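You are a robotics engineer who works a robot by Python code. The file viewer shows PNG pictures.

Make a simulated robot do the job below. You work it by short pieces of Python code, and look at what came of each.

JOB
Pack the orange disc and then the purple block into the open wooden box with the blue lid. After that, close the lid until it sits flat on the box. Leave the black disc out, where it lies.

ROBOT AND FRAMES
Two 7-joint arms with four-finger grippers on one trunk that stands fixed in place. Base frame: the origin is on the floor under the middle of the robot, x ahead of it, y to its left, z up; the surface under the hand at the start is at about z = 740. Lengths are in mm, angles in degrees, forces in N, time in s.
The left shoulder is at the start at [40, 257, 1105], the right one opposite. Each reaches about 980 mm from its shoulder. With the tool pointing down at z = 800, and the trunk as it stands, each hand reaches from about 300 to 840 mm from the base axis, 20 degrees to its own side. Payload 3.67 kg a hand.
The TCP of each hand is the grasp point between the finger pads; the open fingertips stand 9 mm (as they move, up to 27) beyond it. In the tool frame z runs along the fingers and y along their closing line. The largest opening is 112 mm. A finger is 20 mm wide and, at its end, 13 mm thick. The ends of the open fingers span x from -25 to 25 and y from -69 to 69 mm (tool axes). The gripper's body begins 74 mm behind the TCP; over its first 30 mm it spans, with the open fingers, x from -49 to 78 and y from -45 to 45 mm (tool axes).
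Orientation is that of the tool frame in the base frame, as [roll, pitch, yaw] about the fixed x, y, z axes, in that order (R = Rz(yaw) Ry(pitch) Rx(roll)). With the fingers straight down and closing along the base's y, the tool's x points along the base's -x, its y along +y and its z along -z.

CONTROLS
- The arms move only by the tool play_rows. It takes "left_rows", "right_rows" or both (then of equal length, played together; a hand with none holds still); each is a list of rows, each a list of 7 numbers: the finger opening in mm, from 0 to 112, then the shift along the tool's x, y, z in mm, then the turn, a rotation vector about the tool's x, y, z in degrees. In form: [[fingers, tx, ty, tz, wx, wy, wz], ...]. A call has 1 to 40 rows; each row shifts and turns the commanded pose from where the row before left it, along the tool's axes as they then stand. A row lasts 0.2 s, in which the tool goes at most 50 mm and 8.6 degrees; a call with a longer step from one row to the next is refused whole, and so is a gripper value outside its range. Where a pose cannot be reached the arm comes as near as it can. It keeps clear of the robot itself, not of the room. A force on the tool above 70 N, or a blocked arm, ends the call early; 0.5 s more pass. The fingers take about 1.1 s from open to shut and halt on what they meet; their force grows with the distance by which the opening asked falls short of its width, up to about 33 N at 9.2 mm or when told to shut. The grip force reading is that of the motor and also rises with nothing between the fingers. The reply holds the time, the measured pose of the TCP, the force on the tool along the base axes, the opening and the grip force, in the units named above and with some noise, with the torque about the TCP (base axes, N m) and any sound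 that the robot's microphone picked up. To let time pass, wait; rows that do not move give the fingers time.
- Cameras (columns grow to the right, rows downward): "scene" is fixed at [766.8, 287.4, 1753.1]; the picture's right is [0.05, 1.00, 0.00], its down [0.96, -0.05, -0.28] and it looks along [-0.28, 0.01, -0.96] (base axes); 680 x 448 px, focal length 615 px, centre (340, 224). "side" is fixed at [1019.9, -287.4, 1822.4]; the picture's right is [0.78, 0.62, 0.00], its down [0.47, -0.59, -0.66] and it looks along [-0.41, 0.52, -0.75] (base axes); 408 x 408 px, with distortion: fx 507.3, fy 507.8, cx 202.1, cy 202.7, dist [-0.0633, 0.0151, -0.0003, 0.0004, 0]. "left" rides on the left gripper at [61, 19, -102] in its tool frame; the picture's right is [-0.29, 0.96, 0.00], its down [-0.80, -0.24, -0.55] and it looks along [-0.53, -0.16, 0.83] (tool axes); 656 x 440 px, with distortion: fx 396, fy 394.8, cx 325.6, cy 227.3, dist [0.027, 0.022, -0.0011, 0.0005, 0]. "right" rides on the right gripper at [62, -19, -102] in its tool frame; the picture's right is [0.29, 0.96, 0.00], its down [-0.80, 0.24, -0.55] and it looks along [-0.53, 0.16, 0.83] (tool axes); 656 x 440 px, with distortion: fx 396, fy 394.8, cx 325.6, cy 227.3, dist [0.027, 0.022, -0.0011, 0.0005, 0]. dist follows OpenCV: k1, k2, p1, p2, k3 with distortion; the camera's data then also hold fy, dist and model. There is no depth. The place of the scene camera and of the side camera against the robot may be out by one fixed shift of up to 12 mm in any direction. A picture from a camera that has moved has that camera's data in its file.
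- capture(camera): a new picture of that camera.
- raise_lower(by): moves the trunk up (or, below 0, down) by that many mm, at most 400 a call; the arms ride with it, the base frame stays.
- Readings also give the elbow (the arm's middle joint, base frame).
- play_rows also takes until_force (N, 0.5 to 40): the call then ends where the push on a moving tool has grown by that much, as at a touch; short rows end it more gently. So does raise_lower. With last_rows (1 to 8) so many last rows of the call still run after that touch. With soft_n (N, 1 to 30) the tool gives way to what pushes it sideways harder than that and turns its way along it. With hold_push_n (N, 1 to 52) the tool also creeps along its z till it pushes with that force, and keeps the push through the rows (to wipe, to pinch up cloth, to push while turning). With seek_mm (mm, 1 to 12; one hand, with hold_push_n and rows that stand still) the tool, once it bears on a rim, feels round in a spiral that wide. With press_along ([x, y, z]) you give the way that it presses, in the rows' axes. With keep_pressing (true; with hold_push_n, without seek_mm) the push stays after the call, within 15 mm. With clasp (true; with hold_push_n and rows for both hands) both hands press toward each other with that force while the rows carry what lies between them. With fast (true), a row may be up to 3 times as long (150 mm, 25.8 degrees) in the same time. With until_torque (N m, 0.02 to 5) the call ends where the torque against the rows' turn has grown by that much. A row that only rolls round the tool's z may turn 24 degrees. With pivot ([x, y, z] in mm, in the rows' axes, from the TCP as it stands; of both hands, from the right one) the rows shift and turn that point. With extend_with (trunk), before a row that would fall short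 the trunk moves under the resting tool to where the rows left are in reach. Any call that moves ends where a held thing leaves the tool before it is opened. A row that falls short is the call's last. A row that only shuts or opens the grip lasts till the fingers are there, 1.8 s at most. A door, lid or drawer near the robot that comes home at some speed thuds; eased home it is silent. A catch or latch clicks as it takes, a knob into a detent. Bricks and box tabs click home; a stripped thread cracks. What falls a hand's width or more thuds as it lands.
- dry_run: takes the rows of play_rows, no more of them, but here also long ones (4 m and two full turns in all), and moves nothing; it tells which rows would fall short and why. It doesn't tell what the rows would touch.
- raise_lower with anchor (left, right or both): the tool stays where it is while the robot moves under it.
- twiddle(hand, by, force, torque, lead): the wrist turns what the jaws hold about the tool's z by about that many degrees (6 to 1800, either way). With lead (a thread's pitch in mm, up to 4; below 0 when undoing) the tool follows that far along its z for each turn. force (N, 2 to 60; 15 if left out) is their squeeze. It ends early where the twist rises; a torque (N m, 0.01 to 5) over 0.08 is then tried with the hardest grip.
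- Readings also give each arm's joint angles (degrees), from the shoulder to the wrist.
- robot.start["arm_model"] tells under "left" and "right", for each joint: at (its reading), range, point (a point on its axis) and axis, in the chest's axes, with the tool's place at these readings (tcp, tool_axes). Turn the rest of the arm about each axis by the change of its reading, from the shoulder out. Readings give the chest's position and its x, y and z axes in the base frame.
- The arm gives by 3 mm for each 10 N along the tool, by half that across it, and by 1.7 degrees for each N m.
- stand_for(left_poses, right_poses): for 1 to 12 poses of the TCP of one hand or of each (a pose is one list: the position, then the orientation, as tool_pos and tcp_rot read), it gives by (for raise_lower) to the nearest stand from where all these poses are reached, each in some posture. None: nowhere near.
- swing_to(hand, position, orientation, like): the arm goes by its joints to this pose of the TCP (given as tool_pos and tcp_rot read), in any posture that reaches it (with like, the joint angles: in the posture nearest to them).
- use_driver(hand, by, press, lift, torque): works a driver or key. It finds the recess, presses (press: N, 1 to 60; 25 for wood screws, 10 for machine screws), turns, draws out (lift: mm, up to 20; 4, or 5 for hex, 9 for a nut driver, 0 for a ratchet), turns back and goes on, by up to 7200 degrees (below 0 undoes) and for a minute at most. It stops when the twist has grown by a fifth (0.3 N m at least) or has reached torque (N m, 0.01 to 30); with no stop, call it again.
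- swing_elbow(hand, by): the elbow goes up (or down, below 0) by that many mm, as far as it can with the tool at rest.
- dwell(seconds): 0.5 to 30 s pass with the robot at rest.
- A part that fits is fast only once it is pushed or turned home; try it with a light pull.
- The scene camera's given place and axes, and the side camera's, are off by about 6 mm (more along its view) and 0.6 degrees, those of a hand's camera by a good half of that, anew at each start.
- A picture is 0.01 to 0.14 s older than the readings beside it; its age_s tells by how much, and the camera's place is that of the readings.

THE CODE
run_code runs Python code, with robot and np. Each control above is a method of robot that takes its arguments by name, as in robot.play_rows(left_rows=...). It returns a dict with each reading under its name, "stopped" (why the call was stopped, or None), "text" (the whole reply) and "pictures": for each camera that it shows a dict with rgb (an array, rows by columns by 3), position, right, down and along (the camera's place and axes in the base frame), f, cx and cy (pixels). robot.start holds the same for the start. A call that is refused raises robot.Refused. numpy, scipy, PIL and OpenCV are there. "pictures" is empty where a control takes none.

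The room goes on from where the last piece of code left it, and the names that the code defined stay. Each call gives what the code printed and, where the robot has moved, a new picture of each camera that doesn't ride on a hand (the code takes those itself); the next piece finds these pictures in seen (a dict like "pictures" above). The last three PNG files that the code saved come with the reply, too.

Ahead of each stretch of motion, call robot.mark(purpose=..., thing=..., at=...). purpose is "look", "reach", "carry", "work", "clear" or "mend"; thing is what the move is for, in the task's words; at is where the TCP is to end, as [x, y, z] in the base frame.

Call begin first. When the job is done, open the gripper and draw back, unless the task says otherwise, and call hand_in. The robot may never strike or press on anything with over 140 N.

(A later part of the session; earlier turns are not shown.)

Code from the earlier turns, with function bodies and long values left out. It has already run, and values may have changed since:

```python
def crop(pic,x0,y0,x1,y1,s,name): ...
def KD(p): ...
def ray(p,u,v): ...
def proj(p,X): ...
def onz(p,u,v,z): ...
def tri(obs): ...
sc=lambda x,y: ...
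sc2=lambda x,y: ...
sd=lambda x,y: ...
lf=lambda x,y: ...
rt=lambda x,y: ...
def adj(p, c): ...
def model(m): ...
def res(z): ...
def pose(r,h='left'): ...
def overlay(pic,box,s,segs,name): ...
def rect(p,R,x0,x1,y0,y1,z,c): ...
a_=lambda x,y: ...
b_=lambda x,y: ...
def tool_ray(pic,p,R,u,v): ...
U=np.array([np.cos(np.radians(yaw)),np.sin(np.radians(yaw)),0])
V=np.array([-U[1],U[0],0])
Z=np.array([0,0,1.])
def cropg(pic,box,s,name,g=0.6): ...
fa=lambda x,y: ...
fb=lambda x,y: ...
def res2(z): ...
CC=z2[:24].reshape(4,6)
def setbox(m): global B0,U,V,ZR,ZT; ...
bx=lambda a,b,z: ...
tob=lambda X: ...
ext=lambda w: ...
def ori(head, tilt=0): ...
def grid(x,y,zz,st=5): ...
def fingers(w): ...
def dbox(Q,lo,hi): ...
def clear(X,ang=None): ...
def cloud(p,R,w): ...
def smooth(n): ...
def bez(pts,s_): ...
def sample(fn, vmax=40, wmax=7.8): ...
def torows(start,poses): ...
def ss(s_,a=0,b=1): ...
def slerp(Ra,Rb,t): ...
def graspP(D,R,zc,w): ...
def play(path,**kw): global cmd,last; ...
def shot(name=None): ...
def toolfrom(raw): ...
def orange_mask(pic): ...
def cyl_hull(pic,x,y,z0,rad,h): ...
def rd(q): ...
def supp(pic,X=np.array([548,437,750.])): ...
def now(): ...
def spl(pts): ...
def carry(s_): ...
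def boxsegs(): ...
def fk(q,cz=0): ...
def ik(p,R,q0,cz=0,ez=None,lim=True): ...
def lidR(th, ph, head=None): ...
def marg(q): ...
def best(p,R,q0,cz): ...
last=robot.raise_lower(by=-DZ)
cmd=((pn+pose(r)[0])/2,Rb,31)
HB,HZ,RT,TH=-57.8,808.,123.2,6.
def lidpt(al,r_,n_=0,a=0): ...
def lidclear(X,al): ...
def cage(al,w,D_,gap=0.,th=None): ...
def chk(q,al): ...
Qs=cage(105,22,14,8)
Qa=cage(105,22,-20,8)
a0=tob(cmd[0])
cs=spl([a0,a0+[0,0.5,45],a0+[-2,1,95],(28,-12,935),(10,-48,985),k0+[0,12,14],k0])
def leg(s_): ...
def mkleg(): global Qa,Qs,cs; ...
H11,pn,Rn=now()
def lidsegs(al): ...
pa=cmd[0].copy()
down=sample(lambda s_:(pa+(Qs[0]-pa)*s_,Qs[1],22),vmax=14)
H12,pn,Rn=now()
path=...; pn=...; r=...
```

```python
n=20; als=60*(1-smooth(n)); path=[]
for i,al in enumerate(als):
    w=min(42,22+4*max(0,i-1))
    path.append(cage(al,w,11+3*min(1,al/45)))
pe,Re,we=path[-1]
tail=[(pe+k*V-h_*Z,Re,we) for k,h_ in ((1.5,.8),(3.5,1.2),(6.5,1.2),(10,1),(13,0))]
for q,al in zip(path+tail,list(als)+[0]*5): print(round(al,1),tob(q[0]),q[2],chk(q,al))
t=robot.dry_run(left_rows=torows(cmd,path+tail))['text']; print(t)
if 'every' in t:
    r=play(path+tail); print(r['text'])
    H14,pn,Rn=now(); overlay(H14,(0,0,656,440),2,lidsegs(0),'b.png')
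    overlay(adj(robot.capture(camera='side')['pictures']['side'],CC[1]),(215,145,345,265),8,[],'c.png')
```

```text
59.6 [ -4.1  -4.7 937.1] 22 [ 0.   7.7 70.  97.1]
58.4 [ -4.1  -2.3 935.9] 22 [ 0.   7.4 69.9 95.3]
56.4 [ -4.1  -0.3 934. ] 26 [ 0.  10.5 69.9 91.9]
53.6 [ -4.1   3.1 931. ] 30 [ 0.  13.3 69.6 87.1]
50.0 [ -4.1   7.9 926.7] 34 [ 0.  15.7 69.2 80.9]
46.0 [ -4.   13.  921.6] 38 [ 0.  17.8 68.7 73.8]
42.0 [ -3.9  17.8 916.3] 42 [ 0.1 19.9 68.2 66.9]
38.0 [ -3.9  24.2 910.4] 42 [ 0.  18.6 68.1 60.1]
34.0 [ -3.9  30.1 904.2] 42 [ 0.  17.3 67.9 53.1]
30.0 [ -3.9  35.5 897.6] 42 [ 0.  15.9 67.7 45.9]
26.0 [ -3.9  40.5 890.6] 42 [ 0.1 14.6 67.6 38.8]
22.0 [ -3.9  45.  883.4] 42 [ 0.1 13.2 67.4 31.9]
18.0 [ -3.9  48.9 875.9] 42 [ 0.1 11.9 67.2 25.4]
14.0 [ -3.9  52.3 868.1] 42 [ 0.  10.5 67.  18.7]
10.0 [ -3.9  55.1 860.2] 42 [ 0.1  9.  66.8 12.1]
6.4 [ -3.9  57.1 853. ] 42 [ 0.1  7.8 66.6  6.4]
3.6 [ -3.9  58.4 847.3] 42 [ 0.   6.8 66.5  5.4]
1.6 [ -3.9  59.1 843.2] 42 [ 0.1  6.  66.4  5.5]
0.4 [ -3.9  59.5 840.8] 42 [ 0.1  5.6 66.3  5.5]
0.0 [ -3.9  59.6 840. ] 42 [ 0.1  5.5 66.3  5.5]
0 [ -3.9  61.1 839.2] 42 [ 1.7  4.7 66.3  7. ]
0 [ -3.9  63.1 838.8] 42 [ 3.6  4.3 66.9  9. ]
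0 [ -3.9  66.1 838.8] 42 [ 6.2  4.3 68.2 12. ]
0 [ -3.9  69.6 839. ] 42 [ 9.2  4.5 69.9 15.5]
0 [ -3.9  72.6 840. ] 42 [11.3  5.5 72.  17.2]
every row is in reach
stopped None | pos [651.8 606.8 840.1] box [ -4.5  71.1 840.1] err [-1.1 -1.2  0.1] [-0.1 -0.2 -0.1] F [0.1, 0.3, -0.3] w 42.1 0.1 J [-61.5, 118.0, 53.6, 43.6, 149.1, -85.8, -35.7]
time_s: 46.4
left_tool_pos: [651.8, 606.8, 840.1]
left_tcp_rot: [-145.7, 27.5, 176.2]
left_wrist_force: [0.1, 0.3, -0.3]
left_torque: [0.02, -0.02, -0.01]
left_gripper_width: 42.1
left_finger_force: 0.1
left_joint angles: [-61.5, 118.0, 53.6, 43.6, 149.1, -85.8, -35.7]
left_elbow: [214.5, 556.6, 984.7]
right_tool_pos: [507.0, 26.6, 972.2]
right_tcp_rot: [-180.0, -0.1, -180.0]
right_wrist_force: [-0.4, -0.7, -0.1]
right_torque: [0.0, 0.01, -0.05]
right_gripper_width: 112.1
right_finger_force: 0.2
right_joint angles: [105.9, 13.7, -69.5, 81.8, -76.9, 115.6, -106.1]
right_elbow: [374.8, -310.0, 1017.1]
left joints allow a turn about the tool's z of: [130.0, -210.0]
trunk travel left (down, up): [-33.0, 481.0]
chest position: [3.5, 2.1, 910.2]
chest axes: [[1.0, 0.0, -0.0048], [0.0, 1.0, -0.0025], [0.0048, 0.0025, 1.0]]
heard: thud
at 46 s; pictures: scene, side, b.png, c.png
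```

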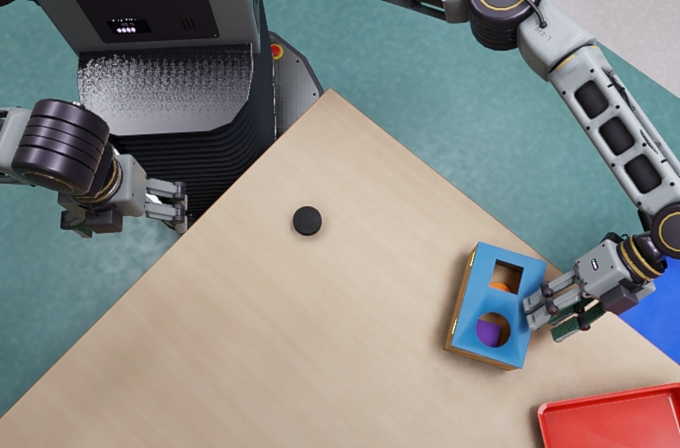

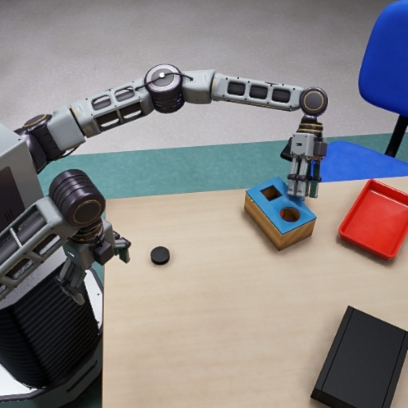

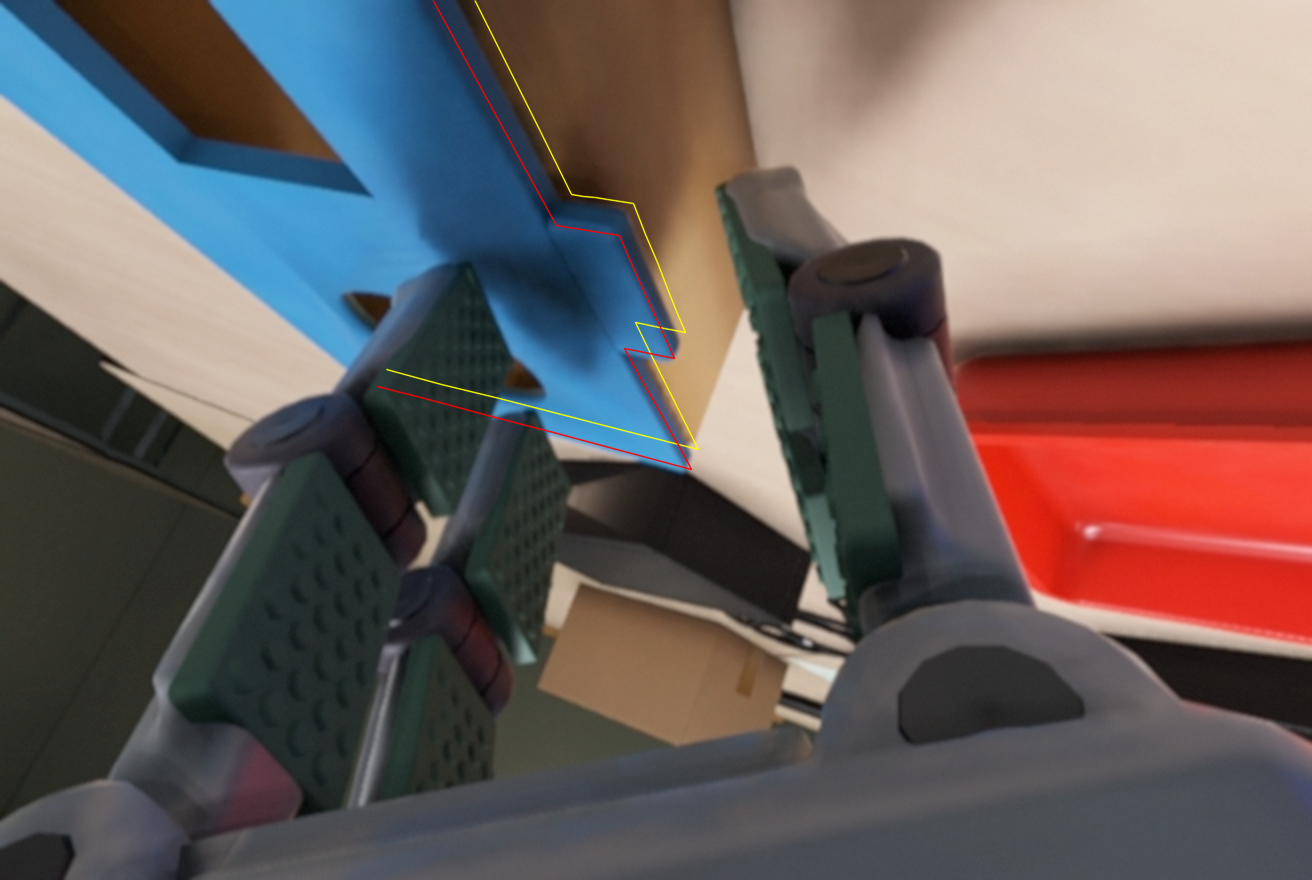

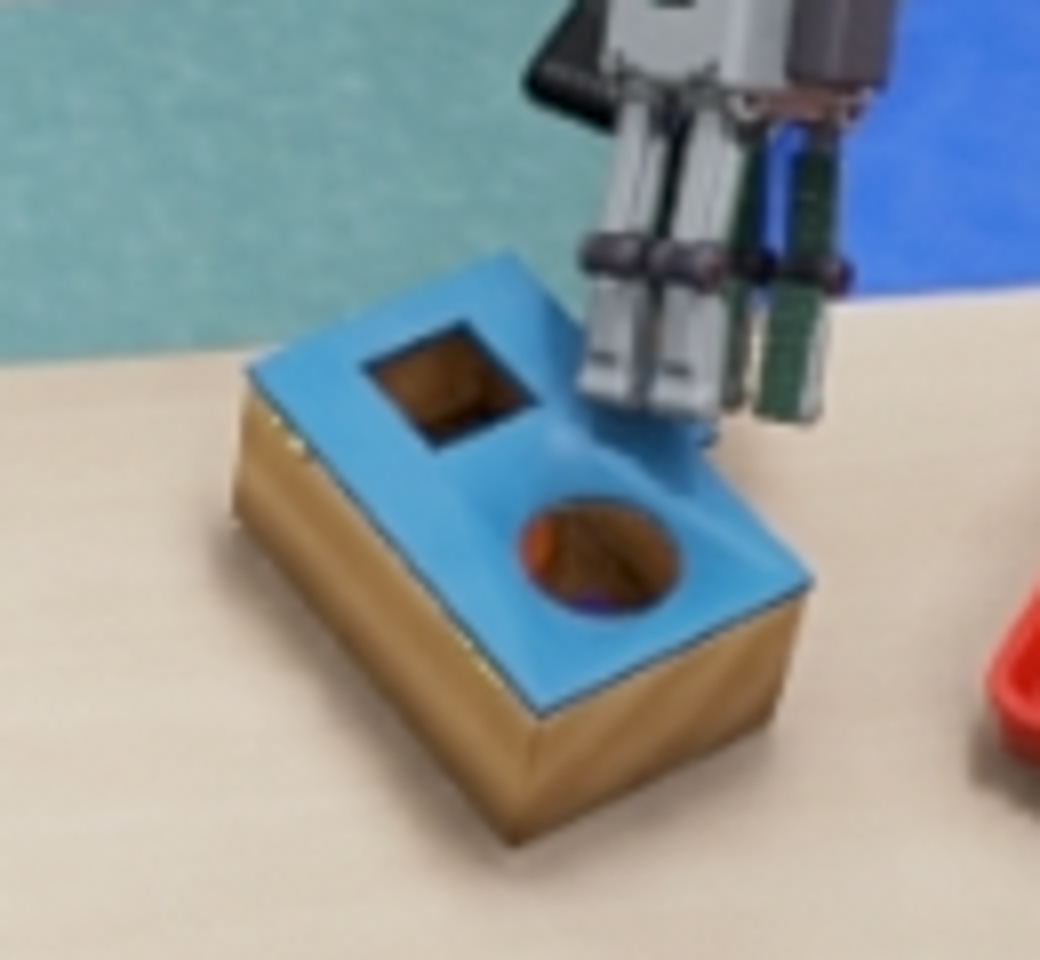

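```python
pa,Ra,_=cmd; Pend=bx(-150,30,1000); Rend=lidR(5,12)
path=sample(lambda s_:(bez([pa,pa+70*Z+12*V-25*U,Pend],s_),slerp(Ra,Rend,ss(s_,.15,1)),42 if s_<.15 else min(112,42+70*(s_-.1)/.6)),vmax=36)
print(np.array([chk(q,0) for q in path]))
t=robot.dry_run(left_rows=torows(cmd,path))['text']; print(t)
if 'every' in t:
    robot.mark(purpose='clear',thing='blue lid',at=list(map(float,Pend)))
    r=play(path+[path[-1]]); print([l for l in r['text'].split('\n') if 'heard' in l])
    H15,pn,Rn=now(); overlay(H15,(0,0,656,440),2,lidsegs(0),'b.png')
    S1=adj(robot.capture(camera='scene')['pictures']['scene'],CC[0])
    overlay(S1,(420,220,570,385),6,[],'a.png')
    overlay(adj(robot.capture(camera='side')['pictures']['side'],CC[1]),(215,145,345,265),8,[],'c.png')
```

```text
[[  8.9  12.5  79.1  19.5]
 [ 18.5  35.9 100.1  30.4]
 [ 52.5  69.  131.8  57.3]
 [ 79.1  95.2 160.2  84.5]
 [108.7 120.9 189.1 114.4]
 [139.  146.8 219.  145. ]
 [164.3 170.4 245.4 170.5]
 [179.4 185.9 261.5 185.8]
 [184.3 191.2 266.7 190.7]]
every row is in reach
stopped None | pos [500.8 619.5 999.2] box [-149.9   28.5  999.2] err [-0.4 -1.4 -0.8] [-0.1 -0.4  0. ] F [-0.1, 0.6, -0.4] w 112.1 0.0 J [-21.9, 109.2, 46.5, 69.9, 110.6, -108.1, -22.9]
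[]
at 49 s; pictures: scene, side, b.png, a.png, c.png
```

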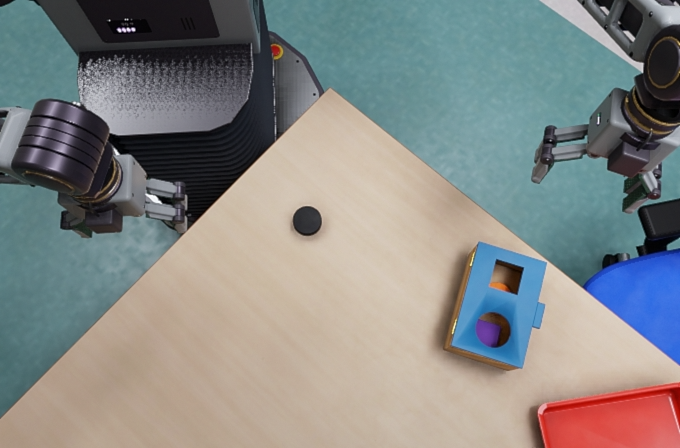

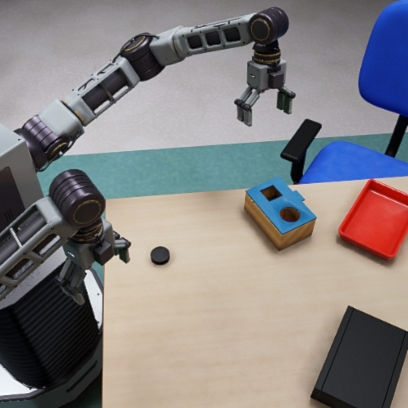

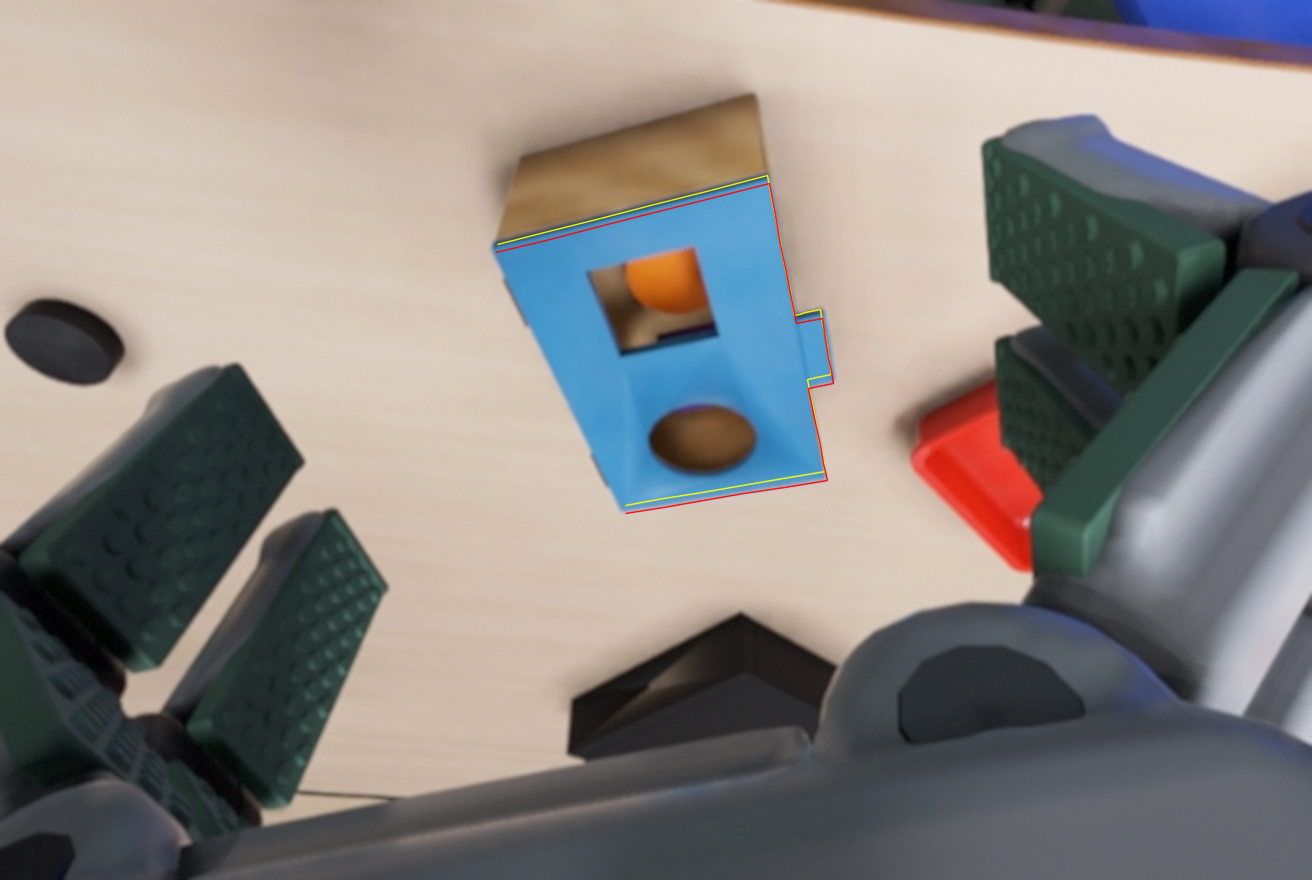

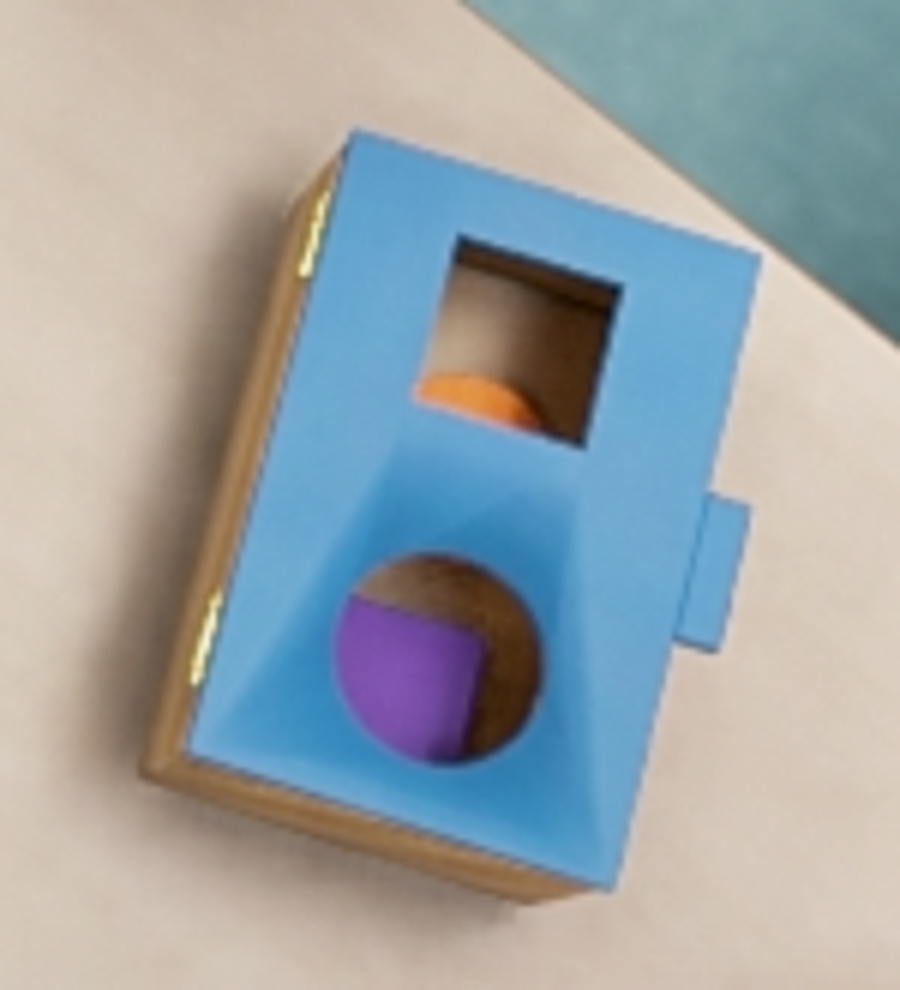

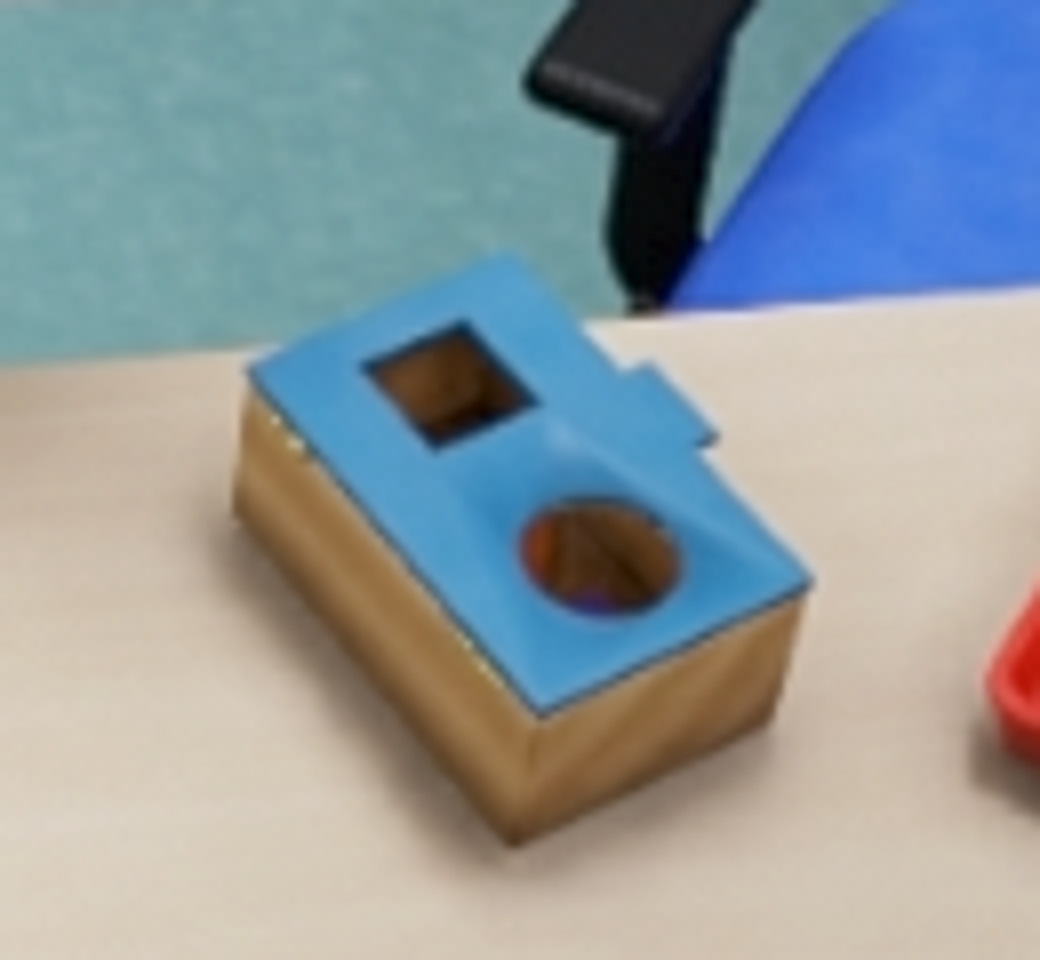

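Request:
hand_in()

```text
Handed in.
```

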